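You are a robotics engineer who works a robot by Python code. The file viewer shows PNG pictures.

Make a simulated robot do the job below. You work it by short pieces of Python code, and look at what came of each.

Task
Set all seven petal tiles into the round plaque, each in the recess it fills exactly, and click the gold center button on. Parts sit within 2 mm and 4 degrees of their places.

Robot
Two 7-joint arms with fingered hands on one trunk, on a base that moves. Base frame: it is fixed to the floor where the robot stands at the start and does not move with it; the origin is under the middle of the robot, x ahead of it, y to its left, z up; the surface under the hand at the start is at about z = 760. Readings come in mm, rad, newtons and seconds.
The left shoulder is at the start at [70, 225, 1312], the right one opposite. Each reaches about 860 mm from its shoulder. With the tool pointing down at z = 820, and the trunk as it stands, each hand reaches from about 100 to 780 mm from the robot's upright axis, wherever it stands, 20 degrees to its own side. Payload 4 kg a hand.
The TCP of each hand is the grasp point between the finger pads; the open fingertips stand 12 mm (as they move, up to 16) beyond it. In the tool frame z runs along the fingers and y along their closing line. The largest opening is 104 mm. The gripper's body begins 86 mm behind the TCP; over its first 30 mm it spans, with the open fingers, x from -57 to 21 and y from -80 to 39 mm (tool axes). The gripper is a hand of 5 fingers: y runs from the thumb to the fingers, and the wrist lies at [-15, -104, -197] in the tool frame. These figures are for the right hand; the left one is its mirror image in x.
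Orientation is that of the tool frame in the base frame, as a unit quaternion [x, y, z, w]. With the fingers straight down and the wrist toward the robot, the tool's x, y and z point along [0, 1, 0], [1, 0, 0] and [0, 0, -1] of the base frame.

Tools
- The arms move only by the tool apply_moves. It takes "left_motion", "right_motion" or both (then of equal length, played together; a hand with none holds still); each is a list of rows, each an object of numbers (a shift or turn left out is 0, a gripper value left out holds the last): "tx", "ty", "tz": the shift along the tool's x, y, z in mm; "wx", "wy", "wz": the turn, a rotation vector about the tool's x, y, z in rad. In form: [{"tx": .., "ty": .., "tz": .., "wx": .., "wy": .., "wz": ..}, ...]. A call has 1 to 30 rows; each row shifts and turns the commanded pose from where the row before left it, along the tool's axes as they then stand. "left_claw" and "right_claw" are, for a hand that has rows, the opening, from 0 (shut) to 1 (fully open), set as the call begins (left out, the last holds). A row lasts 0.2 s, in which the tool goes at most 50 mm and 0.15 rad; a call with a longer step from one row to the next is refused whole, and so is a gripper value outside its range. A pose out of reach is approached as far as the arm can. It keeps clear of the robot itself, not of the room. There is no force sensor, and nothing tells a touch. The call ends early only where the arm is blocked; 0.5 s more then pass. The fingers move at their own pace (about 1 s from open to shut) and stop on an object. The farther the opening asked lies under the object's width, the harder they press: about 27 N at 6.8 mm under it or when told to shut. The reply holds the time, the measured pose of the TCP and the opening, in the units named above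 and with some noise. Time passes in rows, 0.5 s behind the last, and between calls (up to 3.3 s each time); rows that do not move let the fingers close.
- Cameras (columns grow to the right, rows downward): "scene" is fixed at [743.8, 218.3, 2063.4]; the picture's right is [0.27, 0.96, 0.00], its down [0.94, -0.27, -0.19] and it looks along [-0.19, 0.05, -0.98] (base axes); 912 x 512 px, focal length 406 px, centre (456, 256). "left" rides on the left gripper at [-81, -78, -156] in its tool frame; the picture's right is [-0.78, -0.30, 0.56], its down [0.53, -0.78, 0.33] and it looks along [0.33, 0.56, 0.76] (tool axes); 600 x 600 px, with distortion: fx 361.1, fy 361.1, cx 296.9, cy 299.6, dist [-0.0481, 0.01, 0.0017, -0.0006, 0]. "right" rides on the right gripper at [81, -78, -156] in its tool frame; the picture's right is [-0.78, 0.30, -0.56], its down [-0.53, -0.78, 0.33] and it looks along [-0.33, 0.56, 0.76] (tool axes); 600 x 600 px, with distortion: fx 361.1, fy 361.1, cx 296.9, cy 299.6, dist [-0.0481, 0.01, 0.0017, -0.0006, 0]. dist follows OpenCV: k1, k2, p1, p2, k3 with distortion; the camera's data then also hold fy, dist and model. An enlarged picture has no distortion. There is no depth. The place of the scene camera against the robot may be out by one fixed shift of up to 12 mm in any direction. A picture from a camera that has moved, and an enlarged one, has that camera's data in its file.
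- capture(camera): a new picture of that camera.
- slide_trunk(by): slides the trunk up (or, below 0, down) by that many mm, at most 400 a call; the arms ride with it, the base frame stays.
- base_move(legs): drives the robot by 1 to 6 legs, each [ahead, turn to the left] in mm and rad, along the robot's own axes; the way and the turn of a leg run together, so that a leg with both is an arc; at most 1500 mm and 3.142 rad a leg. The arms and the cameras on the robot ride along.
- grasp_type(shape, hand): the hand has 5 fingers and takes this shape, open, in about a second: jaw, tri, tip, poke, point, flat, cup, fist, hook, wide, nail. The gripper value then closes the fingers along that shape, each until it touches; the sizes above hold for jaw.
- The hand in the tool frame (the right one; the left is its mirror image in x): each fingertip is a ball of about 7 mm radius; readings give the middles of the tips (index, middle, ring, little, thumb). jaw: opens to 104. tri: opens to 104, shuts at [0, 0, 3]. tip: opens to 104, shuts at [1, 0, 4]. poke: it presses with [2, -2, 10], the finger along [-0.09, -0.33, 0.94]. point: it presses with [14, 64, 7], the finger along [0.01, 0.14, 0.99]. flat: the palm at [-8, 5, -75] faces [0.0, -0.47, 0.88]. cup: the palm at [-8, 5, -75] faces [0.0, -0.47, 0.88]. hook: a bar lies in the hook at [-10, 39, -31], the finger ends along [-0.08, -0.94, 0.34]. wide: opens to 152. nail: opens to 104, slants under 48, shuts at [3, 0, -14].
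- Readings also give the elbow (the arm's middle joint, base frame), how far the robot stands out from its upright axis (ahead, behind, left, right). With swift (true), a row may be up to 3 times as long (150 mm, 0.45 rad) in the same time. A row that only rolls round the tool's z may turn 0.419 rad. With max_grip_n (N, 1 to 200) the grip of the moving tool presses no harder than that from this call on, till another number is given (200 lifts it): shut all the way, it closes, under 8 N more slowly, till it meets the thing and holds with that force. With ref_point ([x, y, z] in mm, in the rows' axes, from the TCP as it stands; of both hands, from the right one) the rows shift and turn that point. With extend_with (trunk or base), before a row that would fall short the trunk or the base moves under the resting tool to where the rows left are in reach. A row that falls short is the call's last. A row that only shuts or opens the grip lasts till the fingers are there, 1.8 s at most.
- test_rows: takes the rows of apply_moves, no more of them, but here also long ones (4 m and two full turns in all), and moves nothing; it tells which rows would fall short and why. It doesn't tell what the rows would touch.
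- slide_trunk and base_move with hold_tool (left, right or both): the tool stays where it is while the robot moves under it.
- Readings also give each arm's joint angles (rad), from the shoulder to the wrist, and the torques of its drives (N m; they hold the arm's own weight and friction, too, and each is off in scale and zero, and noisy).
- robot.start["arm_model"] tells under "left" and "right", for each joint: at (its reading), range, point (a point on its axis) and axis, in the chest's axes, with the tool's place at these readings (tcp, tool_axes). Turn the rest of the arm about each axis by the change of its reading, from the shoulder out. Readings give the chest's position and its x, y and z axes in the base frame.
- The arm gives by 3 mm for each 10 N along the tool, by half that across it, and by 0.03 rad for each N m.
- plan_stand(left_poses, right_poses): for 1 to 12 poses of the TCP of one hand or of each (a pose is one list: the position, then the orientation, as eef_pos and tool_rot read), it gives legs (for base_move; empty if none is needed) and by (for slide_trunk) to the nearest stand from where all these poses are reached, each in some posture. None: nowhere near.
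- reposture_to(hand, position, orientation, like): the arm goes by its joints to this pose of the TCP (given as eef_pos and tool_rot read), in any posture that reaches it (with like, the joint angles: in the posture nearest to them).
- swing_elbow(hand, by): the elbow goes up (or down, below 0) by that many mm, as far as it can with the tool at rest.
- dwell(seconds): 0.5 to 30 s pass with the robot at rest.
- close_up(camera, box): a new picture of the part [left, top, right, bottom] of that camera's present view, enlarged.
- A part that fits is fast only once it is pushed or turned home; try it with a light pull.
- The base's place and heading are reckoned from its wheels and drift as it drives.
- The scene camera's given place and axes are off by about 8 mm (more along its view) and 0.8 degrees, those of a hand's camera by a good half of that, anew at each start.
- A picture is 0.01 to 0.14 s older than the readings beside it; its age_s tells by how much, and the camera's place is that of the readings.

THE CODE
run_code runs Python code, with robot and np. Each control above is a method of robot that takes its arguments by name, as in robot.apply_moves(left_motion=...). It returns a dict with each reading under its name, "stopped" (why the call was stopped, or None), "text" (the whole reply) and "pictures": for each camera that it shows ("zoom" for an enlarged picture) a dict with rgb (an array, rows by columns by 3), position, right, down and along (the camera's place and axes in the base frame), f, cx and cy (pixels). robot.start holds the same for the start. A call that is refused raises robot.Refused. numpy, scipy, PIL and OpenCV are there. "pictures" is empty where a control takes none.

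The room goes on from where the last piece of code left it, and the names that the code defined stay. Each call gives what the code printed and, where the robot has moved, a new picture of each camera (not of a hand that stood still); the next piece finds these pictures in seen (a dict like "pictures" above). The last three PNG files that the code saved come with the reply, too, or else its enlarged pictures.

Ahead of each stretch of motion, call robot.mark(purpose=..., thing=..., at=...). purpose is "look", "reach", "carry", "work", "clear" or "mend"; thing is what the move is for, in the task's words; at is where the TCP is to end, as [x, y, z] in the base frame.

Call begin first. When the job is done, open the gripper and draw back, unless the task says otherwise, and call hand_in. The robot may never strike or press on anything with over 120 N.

Request:
begin()

```text
The code runs in /workdir/runs/start0.
t: 0.0
left_eef_pos: [386.8, 380.5, 963.4]
left_tool_rot: [0.707, 0.707, 0.0, 0.0]
left_grip_width: 103.7
left_shape: jaw
left_fingertips: [[-6.4, 58.5, 3.2], [11.4, 58.6, 4.0], [27.7, 60.5, 0.0], [43.4, 56.2, -19.1], [-0.5, -59.2, 1.9]]
left_joint angles: [-0.469, 0.806, 0.337, 2.251, 0.702, -1.175, 0.304]
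left_joint torques: [3.18, 7.39, 3.67, 3.16, -0.09, 0.81, -0.06]
left_elbow: [-14.2, 470.1, 1103.8]
right_eef_pos: [441.6, -23.5, 1044.4]
right_tool_rot: [0.707, 0.707, 0.0, 0.0]
right_grip_width: 103.9
right_shape: jaw
right_fingertips: [[5.6, 57.7, 2.8], [-10.2, 58.1, 3.9], [-27.9, 59.1, 0.2], [-42.8, 56.9, -18.5], [-0.2, -58.4, 2.3]]
right_joint angles: [0.463, 0.063, -0.761, 2.18, -0.091, -2.002, 0.721]
right_joint torques: [10.83, -3.93, 1.56, 4.56, -0.53, 0.48, 0.07]
right_elbow: [228.5, -233.3, 1024.2]
trunk travel left (down, up): [-807.0, 133.0]
robot x, y, heading: [1.1, 3.1, 0.002]
stands out: [517.0, 270.0, 544.0, 309.0]
chest position: [0.8, 0.4, 1311.9]
chest axes: [[1.0, 0.0, -0.0001], [0.0, 1.0, -0.0002], [0.0001, 0.0002, 1.0]]
at 0 s; pictures: scene, right, left
```

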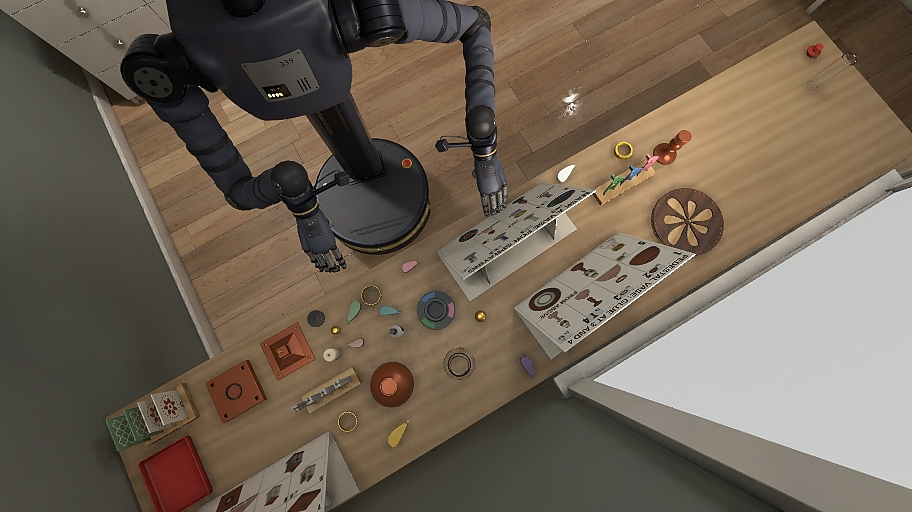

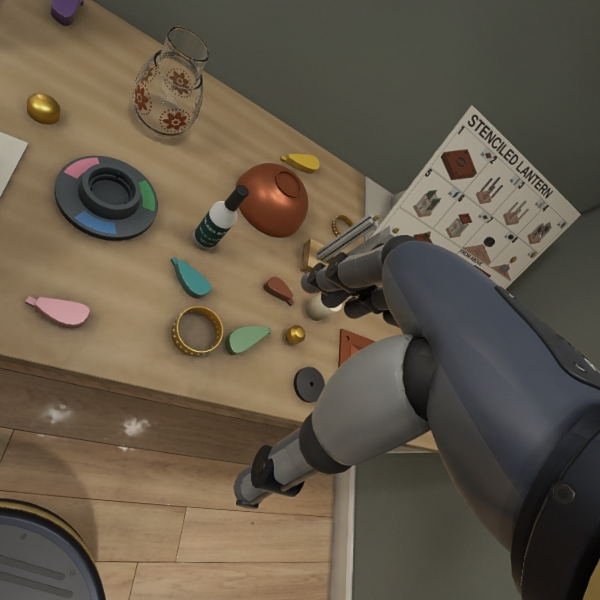

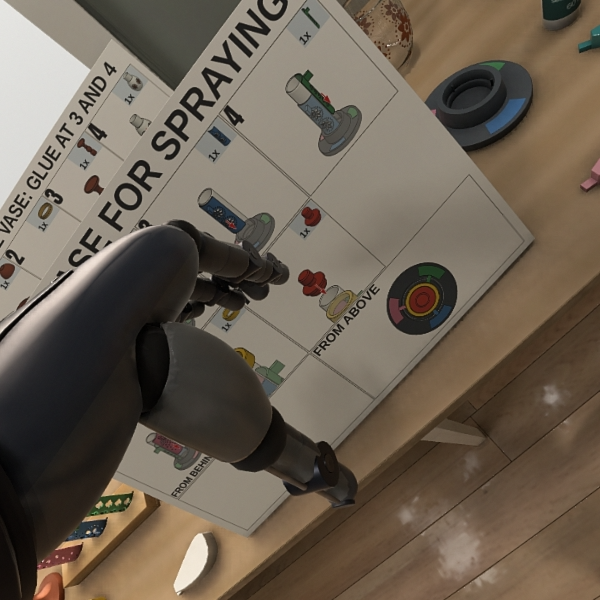

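```python
from PIL import Image
import cv2, json
print(robot.start.keys())
for k,v in robot.start.items():
    if k not in('pictures','text'): print(k, v)
for k,v in robot.start['pictures'].items():
    print(k,{a:b for a,b in v.items() if a!='rgb'})
def zoom(cam,box,name):
    r=robot.close_up(camera=cam,box=box)
    p=r['pictures']['zoom']
    Image.fromarray(p['rgb']).save(name)
    return p
z1=zoom('scene',[630,170,750,270],'z1.png')
z2=zoom('scene',[290,240,450,400],'z2.png')
z3=zoom('scene',[380,280,580,460],'z3.png')
print({a:b for a,b in z1.items() if a!='rgb'}, z1['rgb'].shape)
```

```text
dict_keys(['stopped', 'text', 't', 'left_eef_pos', 'left_tool_rot', 'left_grip_width', 'left_shape', 'left_fingertips', 'left_joint angles', 'left_joint torques', 'left_elbow', 'right_eef_pos', 'right_tool_rot', 'right_grip_width', 'right_shape', 'right_fingertips', 'right_joint angles', 'right_joint torques', 'right_elbow', 'trunk travel left (down, up)', 'robot x, y, heading', 'stands out', 'chest position', 'chest axes', 'pictures', 'arm_model'])
stopped None
t 0.0
left_eef_pos [386.8, 380.5, 963.4]
left_tool_rot [0.707, 0.707, 0.0, 0.0]
left_grip_width 103.7
left_shape jaw
left_fingertips [[-6.4, 58.5, 3.2], [11.4, 58.6, 4.0], [27.7, 60.5, 0.0], [43.4, 56.2, -19.1], [-0.5, -59.2, 1.9]]
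left_joint angles [-0.469, 0.806, 0.337, 2.251, 0.702, -1.175, 0.304]
left_joint torques [3.18, 7.39, 3.67, 3.16, -0.09, 0.81, -0.06]
left_elbow [-14.2, 470.1, 1103.8]
right_eef_pos [441.6, -23.5, 1044.4]
right_tool_rot [0.707, 0.707, 0.0, 0.0]
right_grip_width 103.9
right_shape jaw
right_fingertips [[5.6, 57.7, 2.8], [-10.2, 58.1, 3.9], [-27.9, 59.1, 0.2], [-42.8, 56.9, -18.5], [-0.2, -58.4, 2.3]]
right_joint angles [0.463, 0.063, -0.761, 2.18, -0.091, -2.002, 0.721]
right_joint torques [10.83, -3.93, 1.56, 4.56, -0.53, 0.48, 0.07]
right_elbow [228.5, -233.3, 1024.2]
trunk travel left (down, up) [-807.0, 133.0]
robot x, y, heading [1.1, 3.1, 0.002]
stands out [517.0, 270.0, 544.0, 309.0]
chest position [0.8, 0.4, 1311.9]
chest axes [[1.0, 0.0, -0.0001], [0.0, 1.0, -0.0002], [0.0001, 0.0002, 1.0]]
arm_model {'left': {'at': [-0.47002, 0.80547, 0.3365, 2.252, 0.70197, -1.17478, 0.30421], 'range': [[-1.15192, 2.96706], [-0.40143, 2.56563], [-2.56563, 2.56563], [0.03491, 2.51327], [-2.86234, 2.86234], [-2.00713, 2.00713], [-3.00197, 3.00197]], 'point': [[69.8, 154.8, 0.1], [69.8, 224.8, 0.1], [38.8, 296.2, -61.0], [-14.7, 467.4, -208.0], [85.2, 454.1, -198.3], [282.3, 395.8, -151.5], [315.4, 395.8, -195.4]], 'axis': [[0.0, -1.0, -0.0002], [0.8916, 0.0001, -0.4527], [0.3136, -0.7213, 0.6175], [-0.0138, -0.6538, -0.7566], [-0.9351, 0.2765, -0.2218], [-0.2393, -0.954, -0.1805], [-0.6019, -0.0001, 0.7985]], 'slides': [False, False, False, False, False, False, False], 'tcp': [386.8, 380.8, -348.7], 'tool_axes': [[0.0, 1.0, 0.0002], [1.0, 0.0, 0.0002], [0.0002, 0.0002, -1.0]]}, 'right': {'at': [0.46181, 0.06213, -0.76061, 2.17992, -0.09041, -2.00224, 0.72152], 'range': [[-1.15192, 2.96706], [-0.40143, 2.56563], [-2.56563, 2.56563], [0.03491, 2.51327], [-2.86234, 2.86234], [-2.00713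, 2.00713], [-3.00197, 3.00197]], 'point': [[69.8, -155.2, 0.0], [69.8, -225.2, 0.0], [113.9, -231.4, -88.4], [230.0, -231.9, -289.1], [274.0, -165.6, -226.7], [335.8, -39.1, -69.7], [368.9, -39.1, -113.6]], 'axis': [[0.0, -1.0, -0.0002], [-0.8952, 0.0001, -0.4456], [0.4448, -0.062, -0.8935], [0.5971, -0.723, 0.3474], [0.2931, 0.5998, 0.7445], [0.5272, -0.751, 0.3975], [0.6019, -0.0001, -0.7986]], 'slides': [False, False, False, False, False, False, False], 'tcp': [440.2, -24.1, -267.0], 'tool_axes': [[0.0003, 1.0, 0.0001], [1.0, -0.0003, 0.0001], [0.0001, 0.0001, -1.0]]}}
scene {'position': array([ 743.8,  218.3, 2063.4]), 'right': array([0.2728, 0.9621, 0.    ]), 'down': array([ 0.9437, -0.2676, -0.1944]), 'along': array([-0.187 ,  0.053 , -0.9809]), 'f': 406.3, 'cx': 456.0, 'cy': 256.0, 'age_s': 0.025}
right {'position': array([ 362.5,   57.4, 1200.8]), 'right': array([ 0.2943, -0.7772,  0.5563]), 'down': array([-0.7774, -0.5332, -0.3335]), 'along': array([ 0.5558, -0.3343, -0.7611]), 'f': 361.1, 'cx': 296.9, 'cy': 299.6, 'fy': 361.1, 'dist': array([-0.0481,  0.01  ,  0.0017, -0.0006,  0.    ]), 'model': 'radial', 'age_s': 0.019}
left {'position': array([ 310.8,  300.4, 1118.9]), 'right': array([-0.2969, -0.7763, -0.556 ]), 'down': array([-0.7774,  0.5346, -0.3313]), 'along': array([ 0.5544,  0.3338, -0.7623]), 'f': 361.1, 'cx': 296.9, 'cy': 299.6, 'fy': 361.1, 'dist': array([-0.0481,  0.01  ,  0.0017, -0.0006,  0.    ]), 'model': 'radial', 'age_s': 0.035}
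{'position': array([ 743.8,  218.3, 2063.4]), 'right': array([0.2728, 0.9621, 0.    ]), 'down': array([ 0.9437, -0.2676, -0.1944]), 'along': array([-0.187 ,  0.053 , -0.9809]), 'f': 2080.3, 'cx': -742.1, 'cy': 440.3, 'age_s': 0.025} (512, 912, 3)
at 0 s; pictures: z1.png, z2.png, z3.png
```

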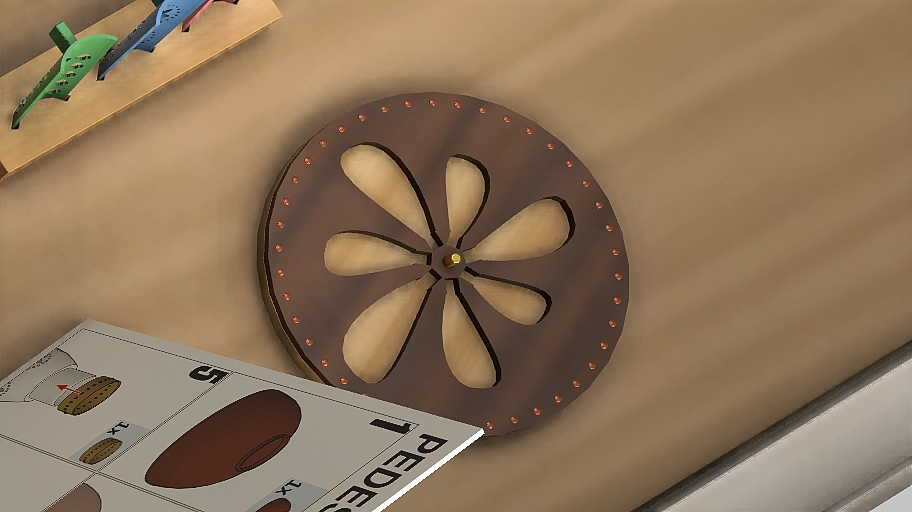

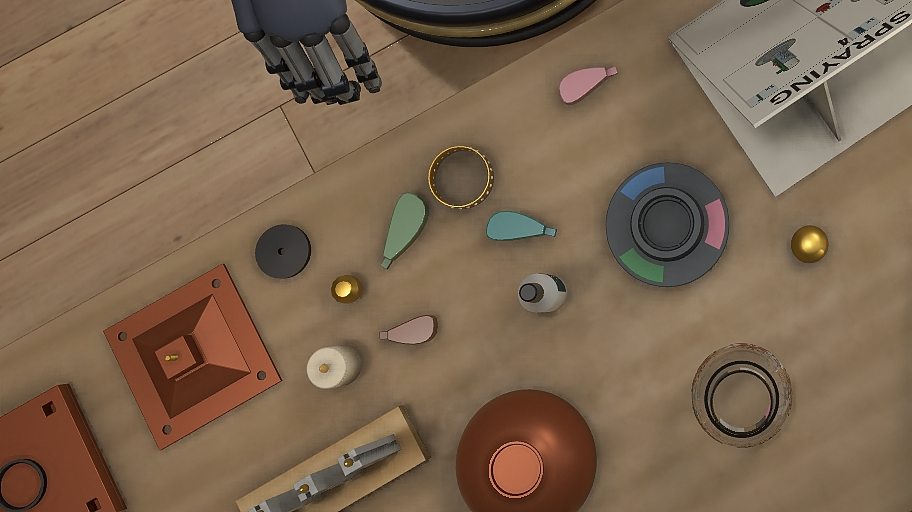

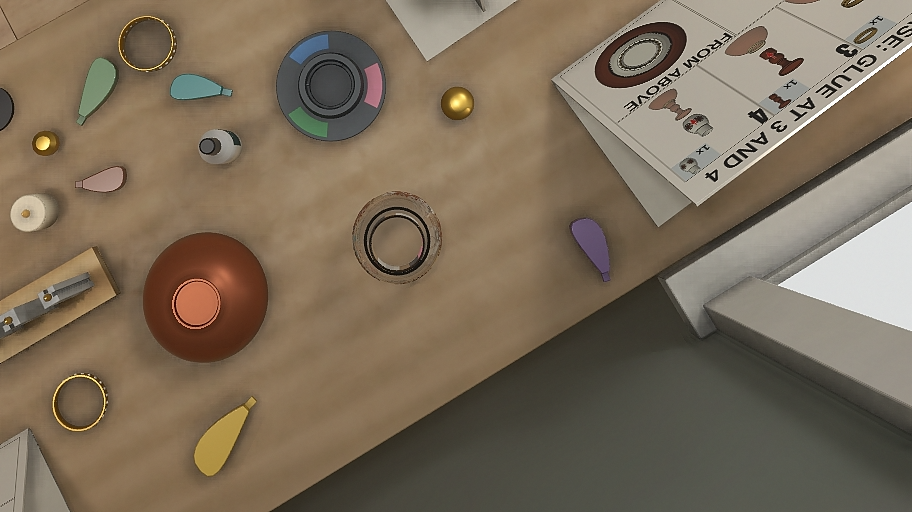

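```python
from scipy.spatial.transform import Rotation as Rot
np.set_printoptions(precision=2,suppress=True,linewidth=160)
def ray(p,u,v):
    x=(u-p['cx'])/p['f']; y=(v-p['cy'])/p.get('fy',p['f'])
    if 'dist' in p and p['dist'] is not None and np.any(p['dist']):
        K=np.array([[p['f'],0,p['cx']],[0,p.get('fy',p['f']),p['cy']],[0,0,1]])
        q=cv2.undistortPoints(np.array([[[u,v]]],float),K,np.array(p['dist'],float))[0,0]
        x,y=q
    d=np.array(p['along'])+x*np.array(p['right'])+y*np.array(p['down'])
    return d
def bp(p,u,v,z):
    d=ray(p,u,v); o=np.array(p['position'],float)
    return o+d*(z-o[2])/d[2]
def proj(p,X):
    X=np.atleast_2d(np.array(X,float))-np.array(p['position'])
    c=np.stack([X@p['right'],X@p['down'],X@p['along']],1)
    x=c[:,0]/c[:,2];y=c[:,1]/c[:,2]
    if 'dist' in p and p['dist'] is not None:
        k1,k2,p1,p2,k3=p['dist'];r2=x*x+y*y;f=1+k1*r2+k2*r2*r2+k3*r2**3
        x,y=x*f+2*p1*x*y+p2*(r2+2*x*x),y*f+p1*(r2+2*y*y)+2*p2*x*y
    return np.stack([p['cx']+p['f']*x,p['cy']+p.get('fy',p['f'])*y],1)
S=robot.start['pictures']['scene']
for n,(u,v) in dict(pink=(409,266),green=(353,311),teal=(389,311),brown=(356,343),yellow=(398,433),purple=(527,366),white=(566,173),button=(480,316),plaque=(687,220),finial=(336,330),
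   edge1=(107,415),edge2=(817,22),edge3=(360,490),edge4=(555,378),edge5=(890,170),vase=(459,363),glue=(396,330),bowl=(392,385),ring=(371,295),disc=(435,310)).items():
    print(n,bp(S,u,v,765))
z4=zoom('scene',[645,180,730,260],'z4.png')
z5=zoom('scene',[430,130,700,330],'z5.png')
z6=zoom('scene',[620,20,900,260],'z6.png')
```

```text
pink [486.5  132.84 765.  ]
green [578.27 -74.48 765.  ]
teal [609.43  35.41 765.  ]
brown [677.68 -87.84 765.  ]
yellow [969.43 -26.52 765.  ]
purple [889.73 405.08 765.  ]
white [321.77 726.16 765.  ]
button [703.26 308.73 765.  ]
plaque [ 588.16 1058.65  765.  ]
finial [ 621.54 -139.28  765.  ]
edge1 [ 679.89 -860.41  765.  ]
edge2 [  14.43 1805.1   765.  ]
edge3 [1090.77 -171.91  765.  ]
edge4 [947.24 477.01 765.  ]
edge5 [ 612.06 1789.69  765.  ]
vase [823.73 205.26 765.  ]
glue [673.01  42.23 765.  ]
bowl [830.54 -10.23 765.  ]
ring [544.42  -7.67 765.  ]
disc [646.2  176.65 765.  ]
at 0 s; pictures: z4.png, z5.png, z6.png
```

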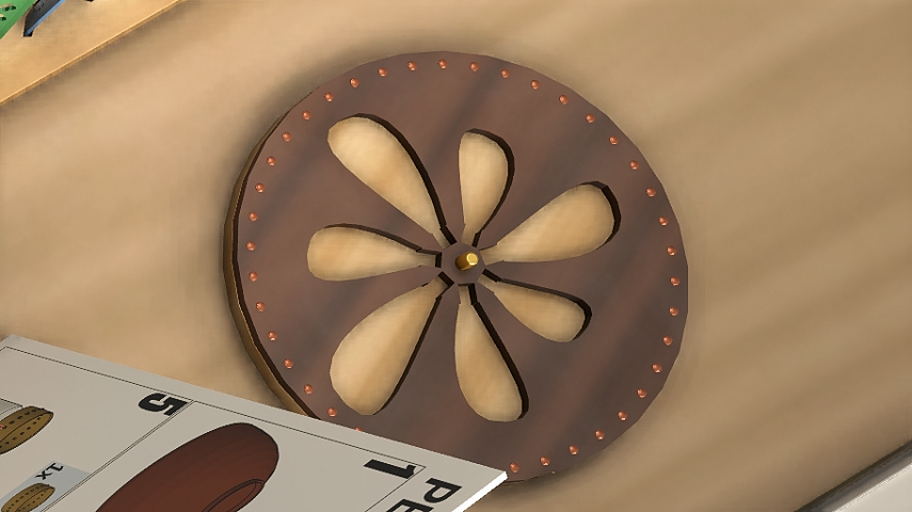

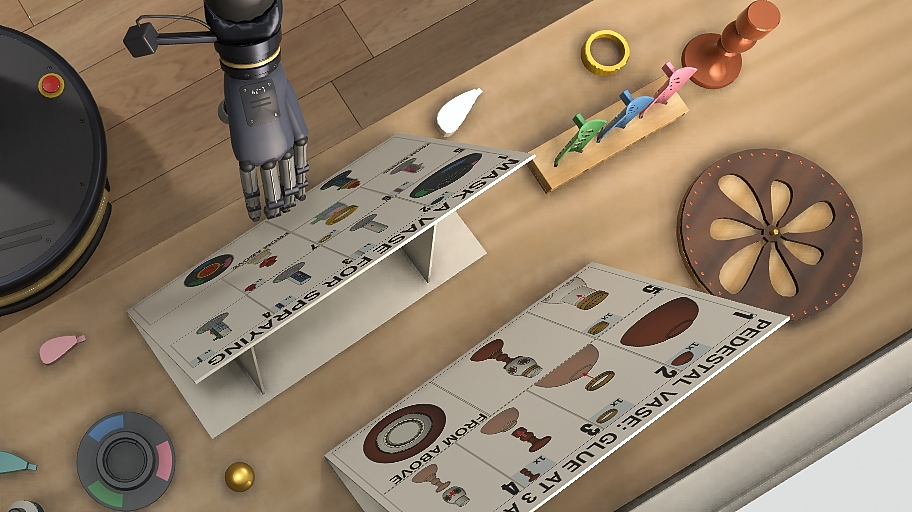

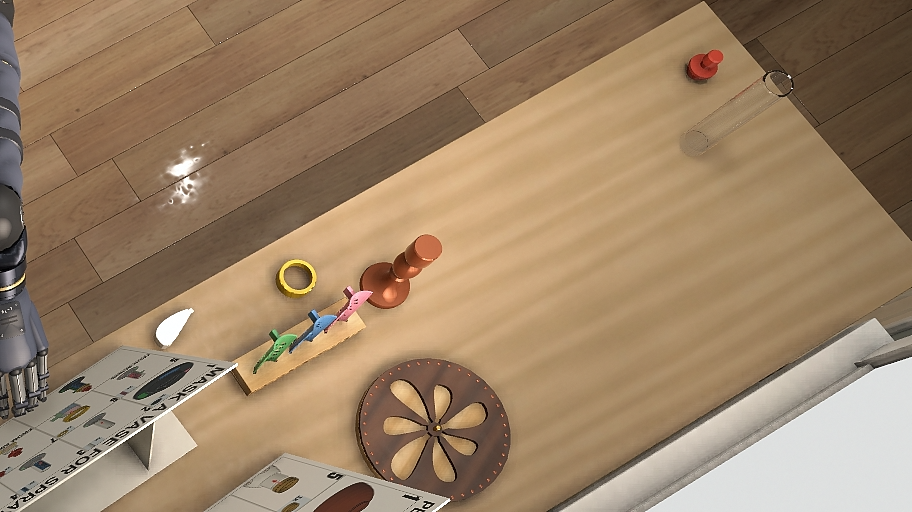

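```python
def rectify(p,c,z,half,res=0.2,ang=0.0):
    # image: up = +x(base, rotated by ang), left = +y
    n=int(2*half/res)
    a=(np.arange(n)-(n-1)/2)*res
    U,V=np.meshgrid(a,a)
    ex=np.array([np.cos(ang),np.sin(ang)]);ey=np.array([-np.sin(ang),np.cos(ang)])
    P=np.array(c[:2])[None,:]+(-V.ravel())[:,None]*ex+(-U.ravel())[:,None]*ey
    X=np.c_[P,np.full(len(P),z)]
    uv=proj(p,X).astype(np.float32)
    return cv2.remap(p['rgb'],uv[:,0].reshape(n,n),uv[:,1].reshape(n,n),cv2.INTER_CUBIC)
pix=dict(pink=(409,266),green=(353,311),teal=(389,311),brown=(356,343),yellow=(398,433),purple=(527,366),white=(566,173),button=(480,316))
Z={}
tiles=[]
for n,(u,v) in pix.items():
    r=robot.close_up(camera='scene',box=[u-60,v-34,u+60,v+34]); Z[n]=r['pictures']['zoom']
    im=rectify(Z[n],bp(S,u,v,768),768,50,0.25)
    tiles.append(im)
    print(n,Z[n]['f'])
M=np.vstack([np.hstack(tiles[:4]),np.hstack(tiles[4:])])
Image.fromarray(M).save('petals.png')
Z['plaque']=z4
Image.fromarray(rectify(z4,bp(S,687,220,775),775,130,0.25)).save('plq.png')
```

```text
pink 3059.2
green 3059.2
teal 3059.2
brown 3059.2
yellow 3059.2
purple 3059.2
white 3059.2
button 3059.2
at 0 s; pictures: petals.png, plq.png
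```

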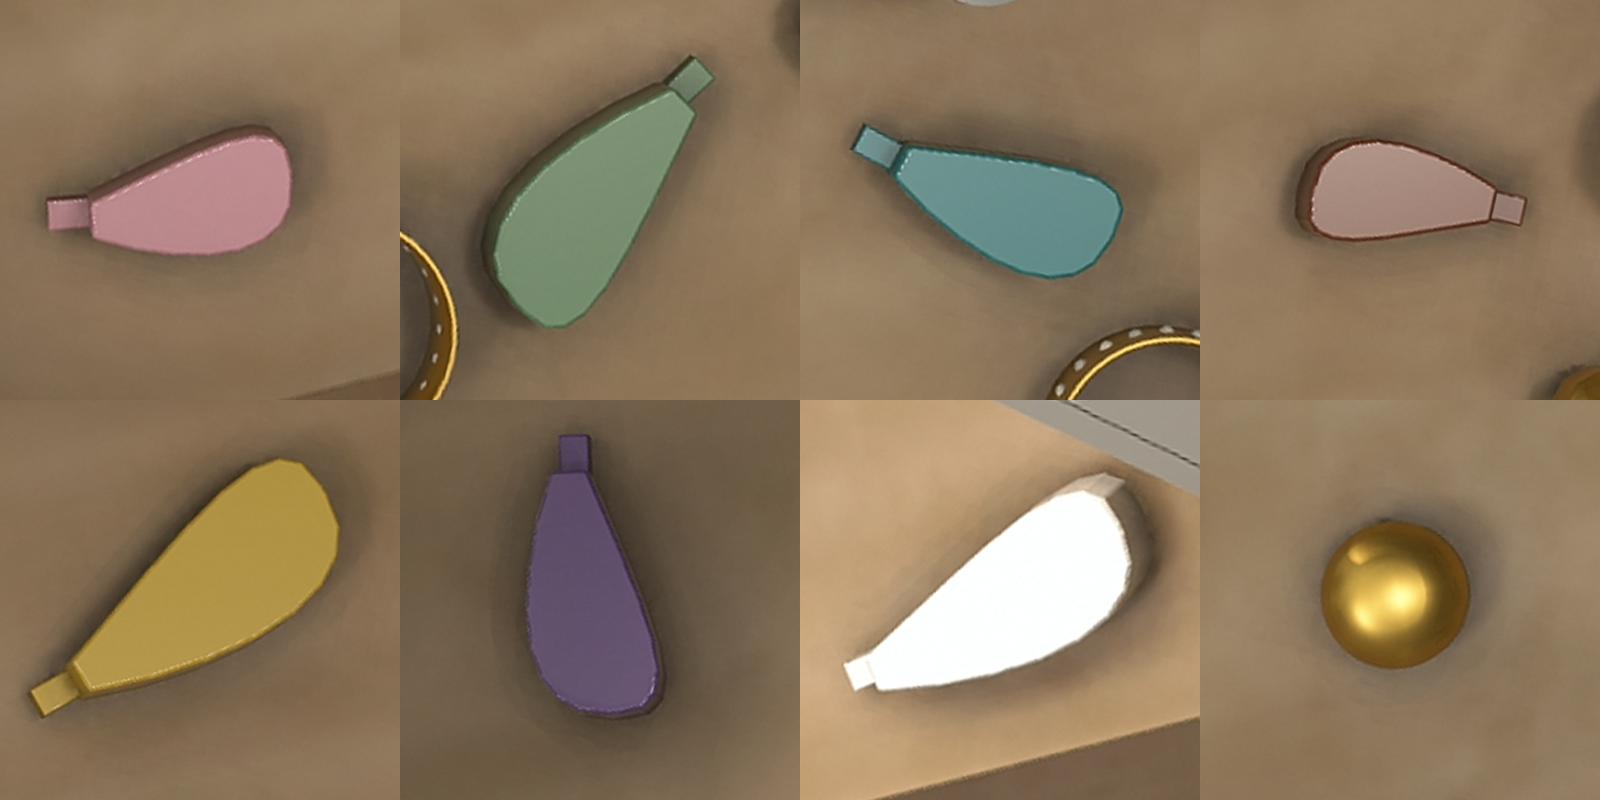

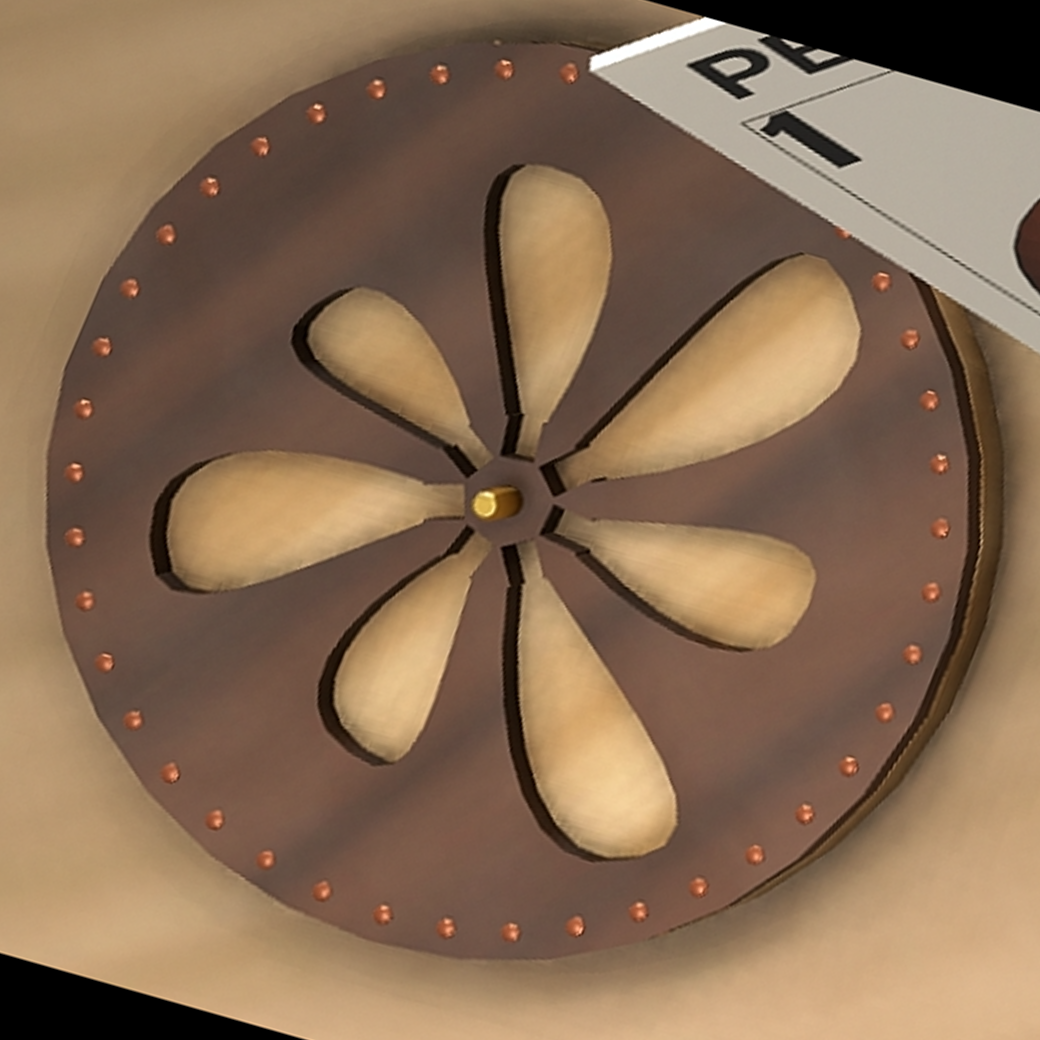

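```python
r=robot.close_up(camera='scene',box=[650,195,724,245]); Zp=r['pictures']['zoom']
print(Zp['f'])
PC=bp(S,687,220,775)
res=0.2
im=rectify(Zp,PC,775,110,res)
Image.fromarray(im).save('plq.png')
g=cv2.GaussianBlur(im,(0,0),1.0).astype(float)
L=g.mean(2)
Image.fromarray(np.uint8(L)).save('L.png')
print(np.percentile(L,[1,5,25,50,75,95]))
m=((L>125)|(L<55)).astype(np.uint8)
m=cv2.morphologyEx(m,cv2.MORPH_CLOSE,cv2.getStructuringElement(cv2.MORPH_ELLIPSE,(9,9)))
Image.fromarray(m*255).save('m.png')
```

```text
4160.6
[  0.     0.    67.33  85.33 111.   168.67]
at 0 s; pictures: plq.png, L.png, m.png
```

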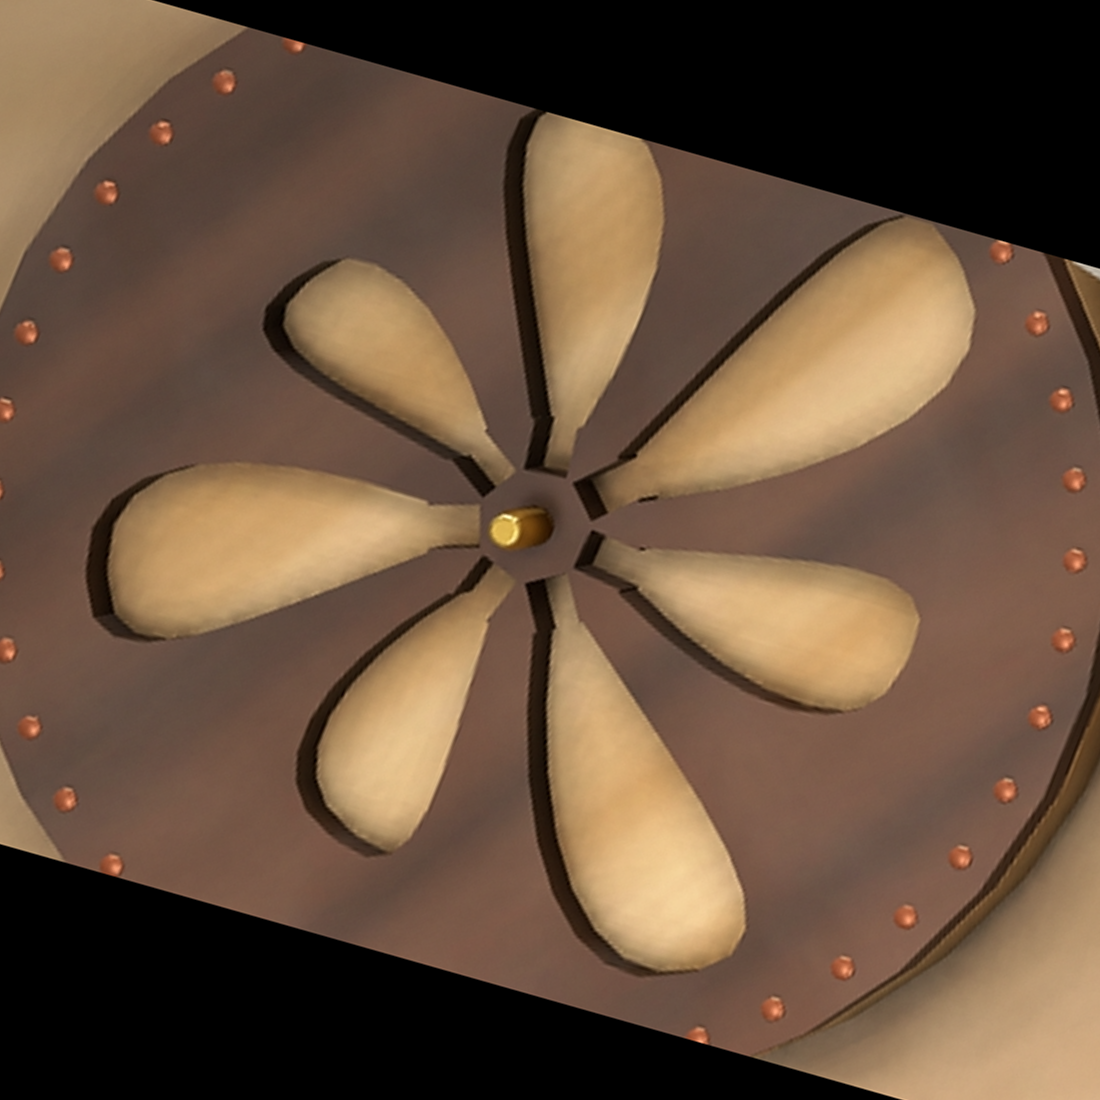

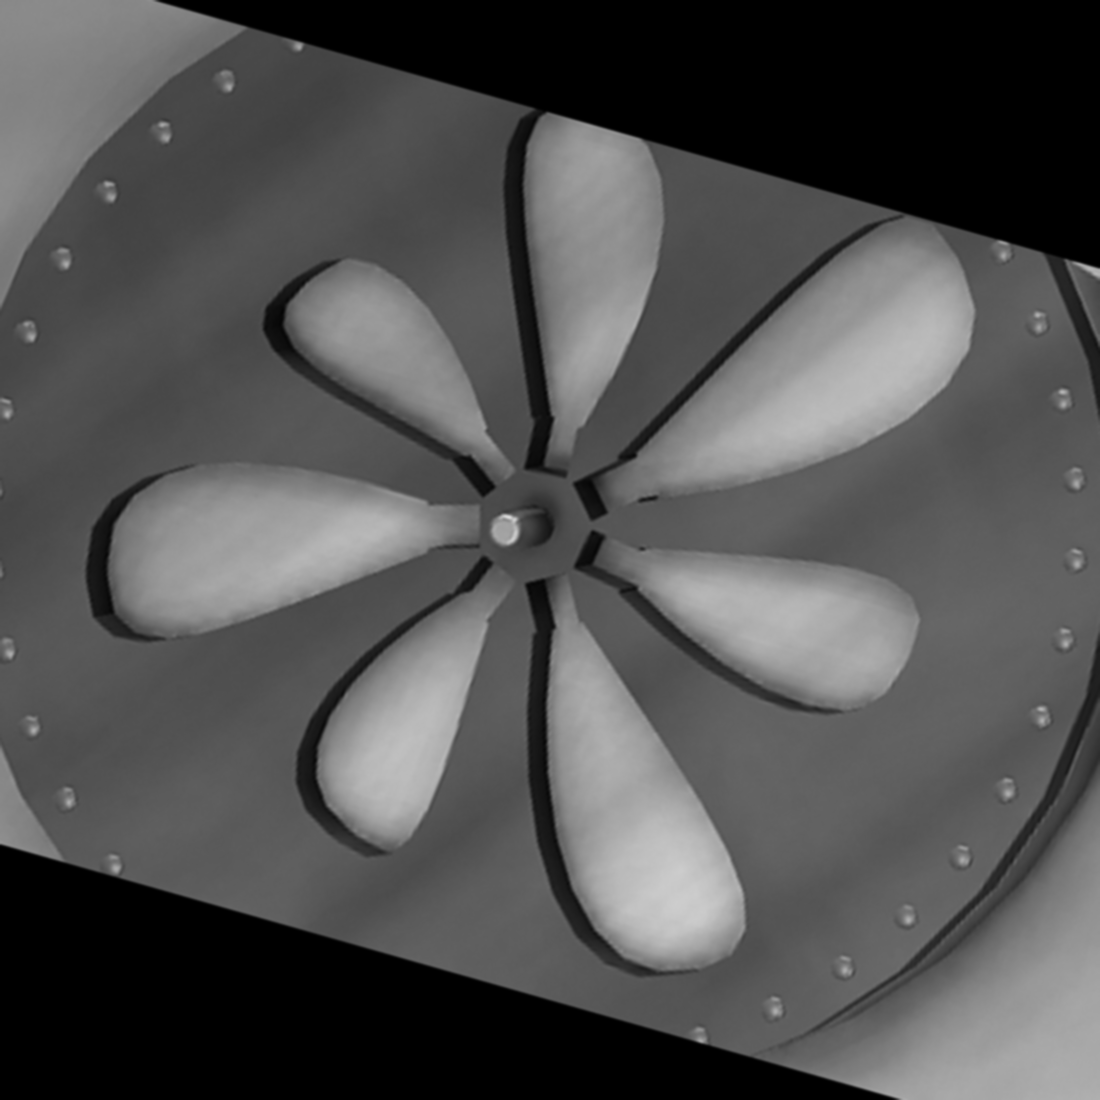

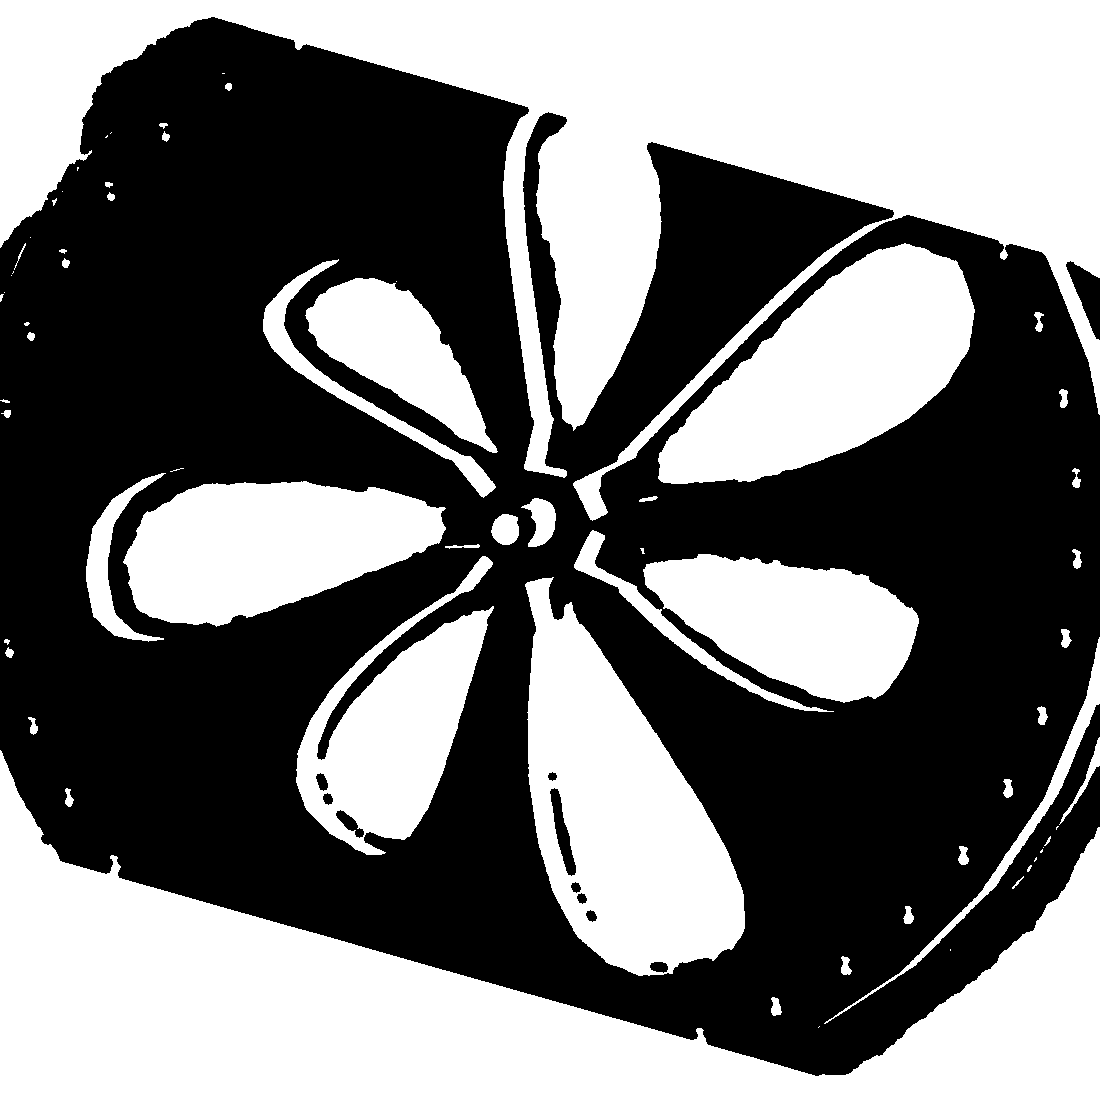

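```python
r=robot.close_up(camera='scene',box=[635,190,740,250]); Zp=r['pictures']['zoom']
res=0.2
im=rectify(Zp,PC,775,110,res)
g=cv2.GaussianBlur(im,(0,0),1.2).astype(float)
L=g.mean(2); ch=(g[...,1]-g[...,2])
m=((ch>20)|(L<52)).astype(np.uint8)
m=cv2.morphologyEx(m,cv2.MORPH_CLOSE,cv2.getStructuringElement(cv2.MORPH_ELLIPSE,(9,9)))
m=cv2.morphologyEx(m,cv2.MORPH_OPEN,cv2.getStructuringElement(cv2.MORPH_ELLIPSE,(5,5)))
cs,_=cv2.findContours(m,cv2.RETR_LIST,cv2.CHAIN_APPROX_NONE)
o=im.copy()
cv2.drawContours(o,cs,-1,(0,255,0),1)
Image.fromarray(o).save('plq.png')
Image.fromarray(np.uint8(np.clip(ch*4,0,255))).save('ch.png')
```

```text
at 0 s; pictures: plq.png, ch.png
```

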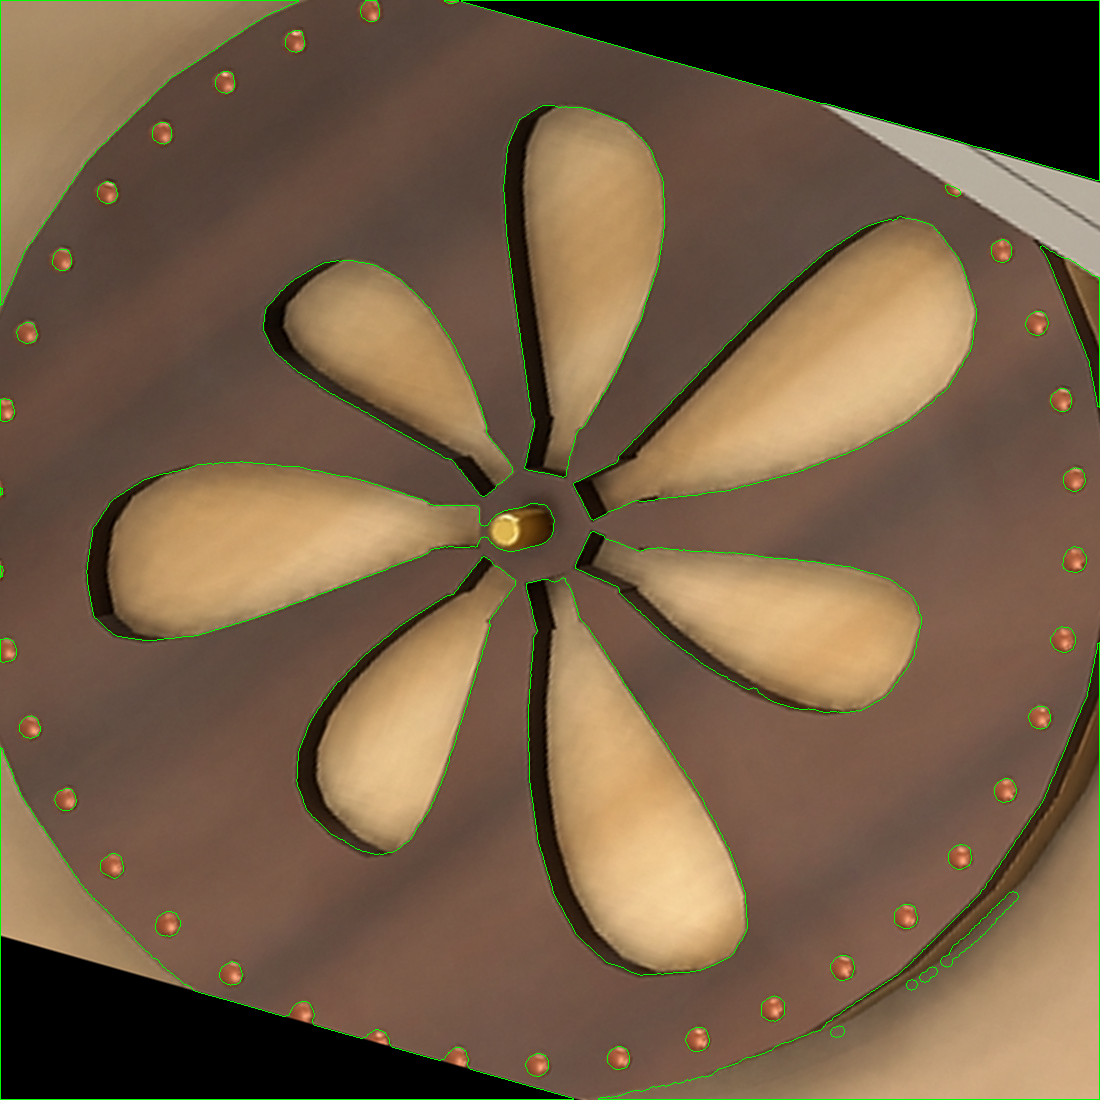

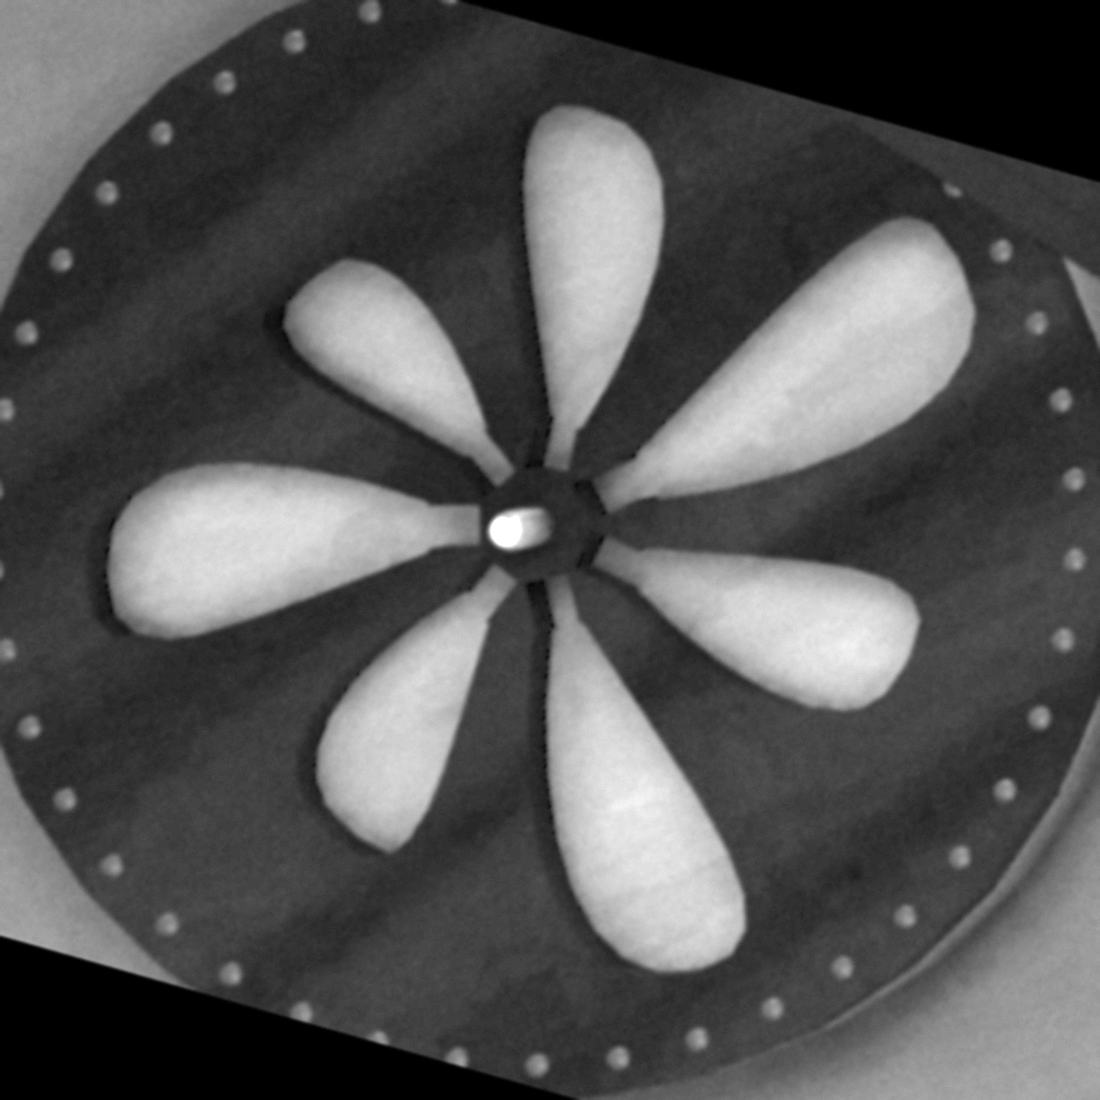

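```python
m2=m.copy()
cpx=np.array([539.,524.])
cv2.circle(m2,(539,524),54,0,-1)
cs,_=cv2.findContours(m2,cv2.RETR_LIST,cv2.CHAIN_APPROX_NONE)
def px2w(P,c,n,res):
    P=np.array(P,float).reshape(-1,2)
    return np.c_[c[0]-(P[:,1]-(n-1)/2)*res, c[1]-(P[:,0]-(n-1)/2)*res]
pin=px2w([cpx],PC,1100,res)[0]
rec=[]
for c in cs:
    a=cv2.contourArea(c)*res*res
    if 700<a<3000:
        W=px2w(c[:,0,:],PC,1100,res)-pin
        rr=np.hypot(*W.T)
        if rr.min()>20: continue
        st=W[rr<19]
        ang=np.arctan2(*st.mean(0)[::-1])
        rec.append(dict(W=W,area=a,ang=ang,rmax=rr.max(),rmin=rr.min()))
rec.sort(key=lambda d:d['ang'])
for d in rec: print(round(np.degrees(d['ang']),1),round(d['area']),round(d['rmin'],1),round(d['rmax'],1))
print(pin)
# petals
pet={}
tiles=[]
for n,(u,v) in pix.items():
    if n=='button': continue
    c=bp(S,u,v,772)
    im=rectify(Z[n],c,772,55,0.2)
    lab=cv2.cvtColor(cv2.GaussianBlur(im,(0,0),1.0),cv2.COLOR_RGB2LAB).astype(float)
    c0=lab[265:285,265:285].reshape(-1,3).mean(0)
    bg=np.median(lab[100:450,100:450][[0,-1]].reshape(-1,3),0)
    if n=='white': mm=(lab[...,0]>235)
    elif n=='brown': mm=(lab[...,1]>bg[1]+3.5)
    else:
        d=(c0-bg)[1:]; mm=((lab[...,1:]-bg[1:])@d/(d@d)>0.5)
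    mm=cv2.morphologyEx(mm.astype(np.uint8),cv2.MORPH_CLOSE,np.ones((5,5)))
    cs,_=cv2.findContours(mm,cv2.RETR_EXTERNAL,cv2.CHAIN_APPROX_NONE)
    cc=[k for k in cs if cv2.pointPolygonTest(k,(275,275),False)>0][0]
    W=px2w(cc[:,0,:],c,550,0.2)
    from scipy.spatial.distance import pdist
    print(n,round(cv2.contourArea(cc)*.04),round(pdist(W[::3]).max(),1))
    pet[n]=W
    o=im.copy();cv2.drawContours(o,[cc],-1,(0,255,0),1);tiles.append(o)
tiles.append(o*0)
Image.fromarray(np.vstack([np.hstack(tiles[:4]),np.hstack(tiles[4:])])).save('petals.png')
```

```text
-171.9 2066 11.0 94.9
-118.1 1449 10.8 79.4
-63.5 2284 10.8 99.4
-7.6 1652 10.8 83.9
44.1 1107 11.2 69.7
91.8 1853 10.8 91.2
139.6 1287 11.7 74.7
[ 594.46 1054.28]
pink 1190 62.5
green 1719 77.2
teal 1361 69.3
brown 986 56.0
yellow 2087 90.0
purple 1503 71.3
white 1754 77.5
at 0 s; pictures: none, as the robot has not moved
```

```python
R0=robot.start['pictures']['right'];L0=robot.start['pictures']['left']
zr1=zoom('right',[10,240,130,360],'a.png')
zr2=zoom('right',[160,240,320,400],'b.png')
zr3=zoom('right',[0,0,220,220],'c.png')
Image.open('petals.png').save('petals_old.png')
import os; os.remove('petals_old.png')
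```

```text
at 0 s; pictures: a.png, b.png, c.png
```

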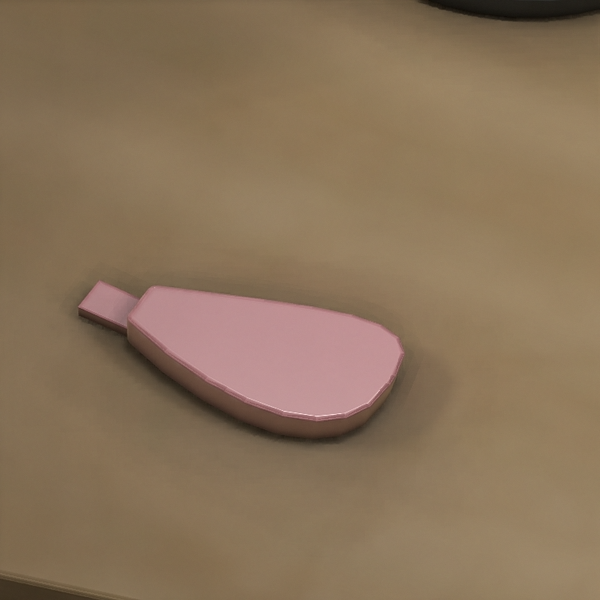

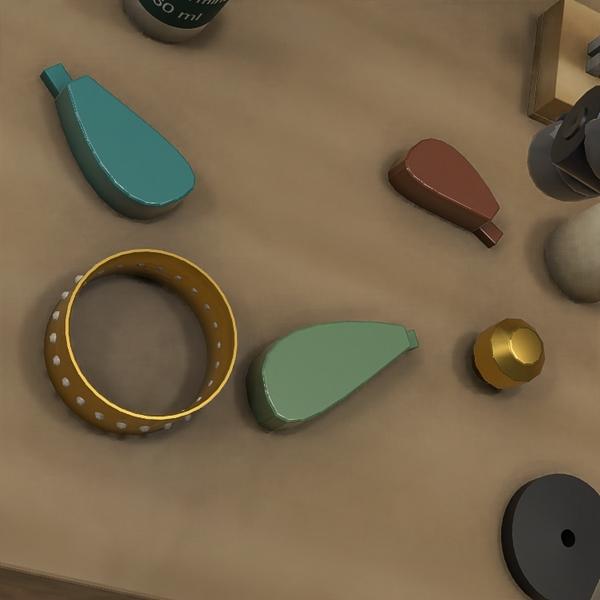

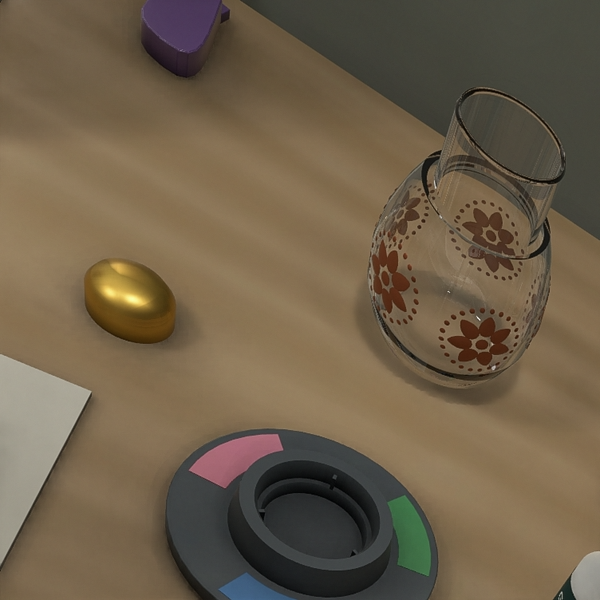

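```python
za=zoom('right',[245,260,315,330],'a.png')
zb=zoom('right',[10,75,80,145],'b.png')
zc=zoom('left',[0,440,260,600],'c.png')
```

```text
at 0 s; pictures: a.png, b.png, c.png
```

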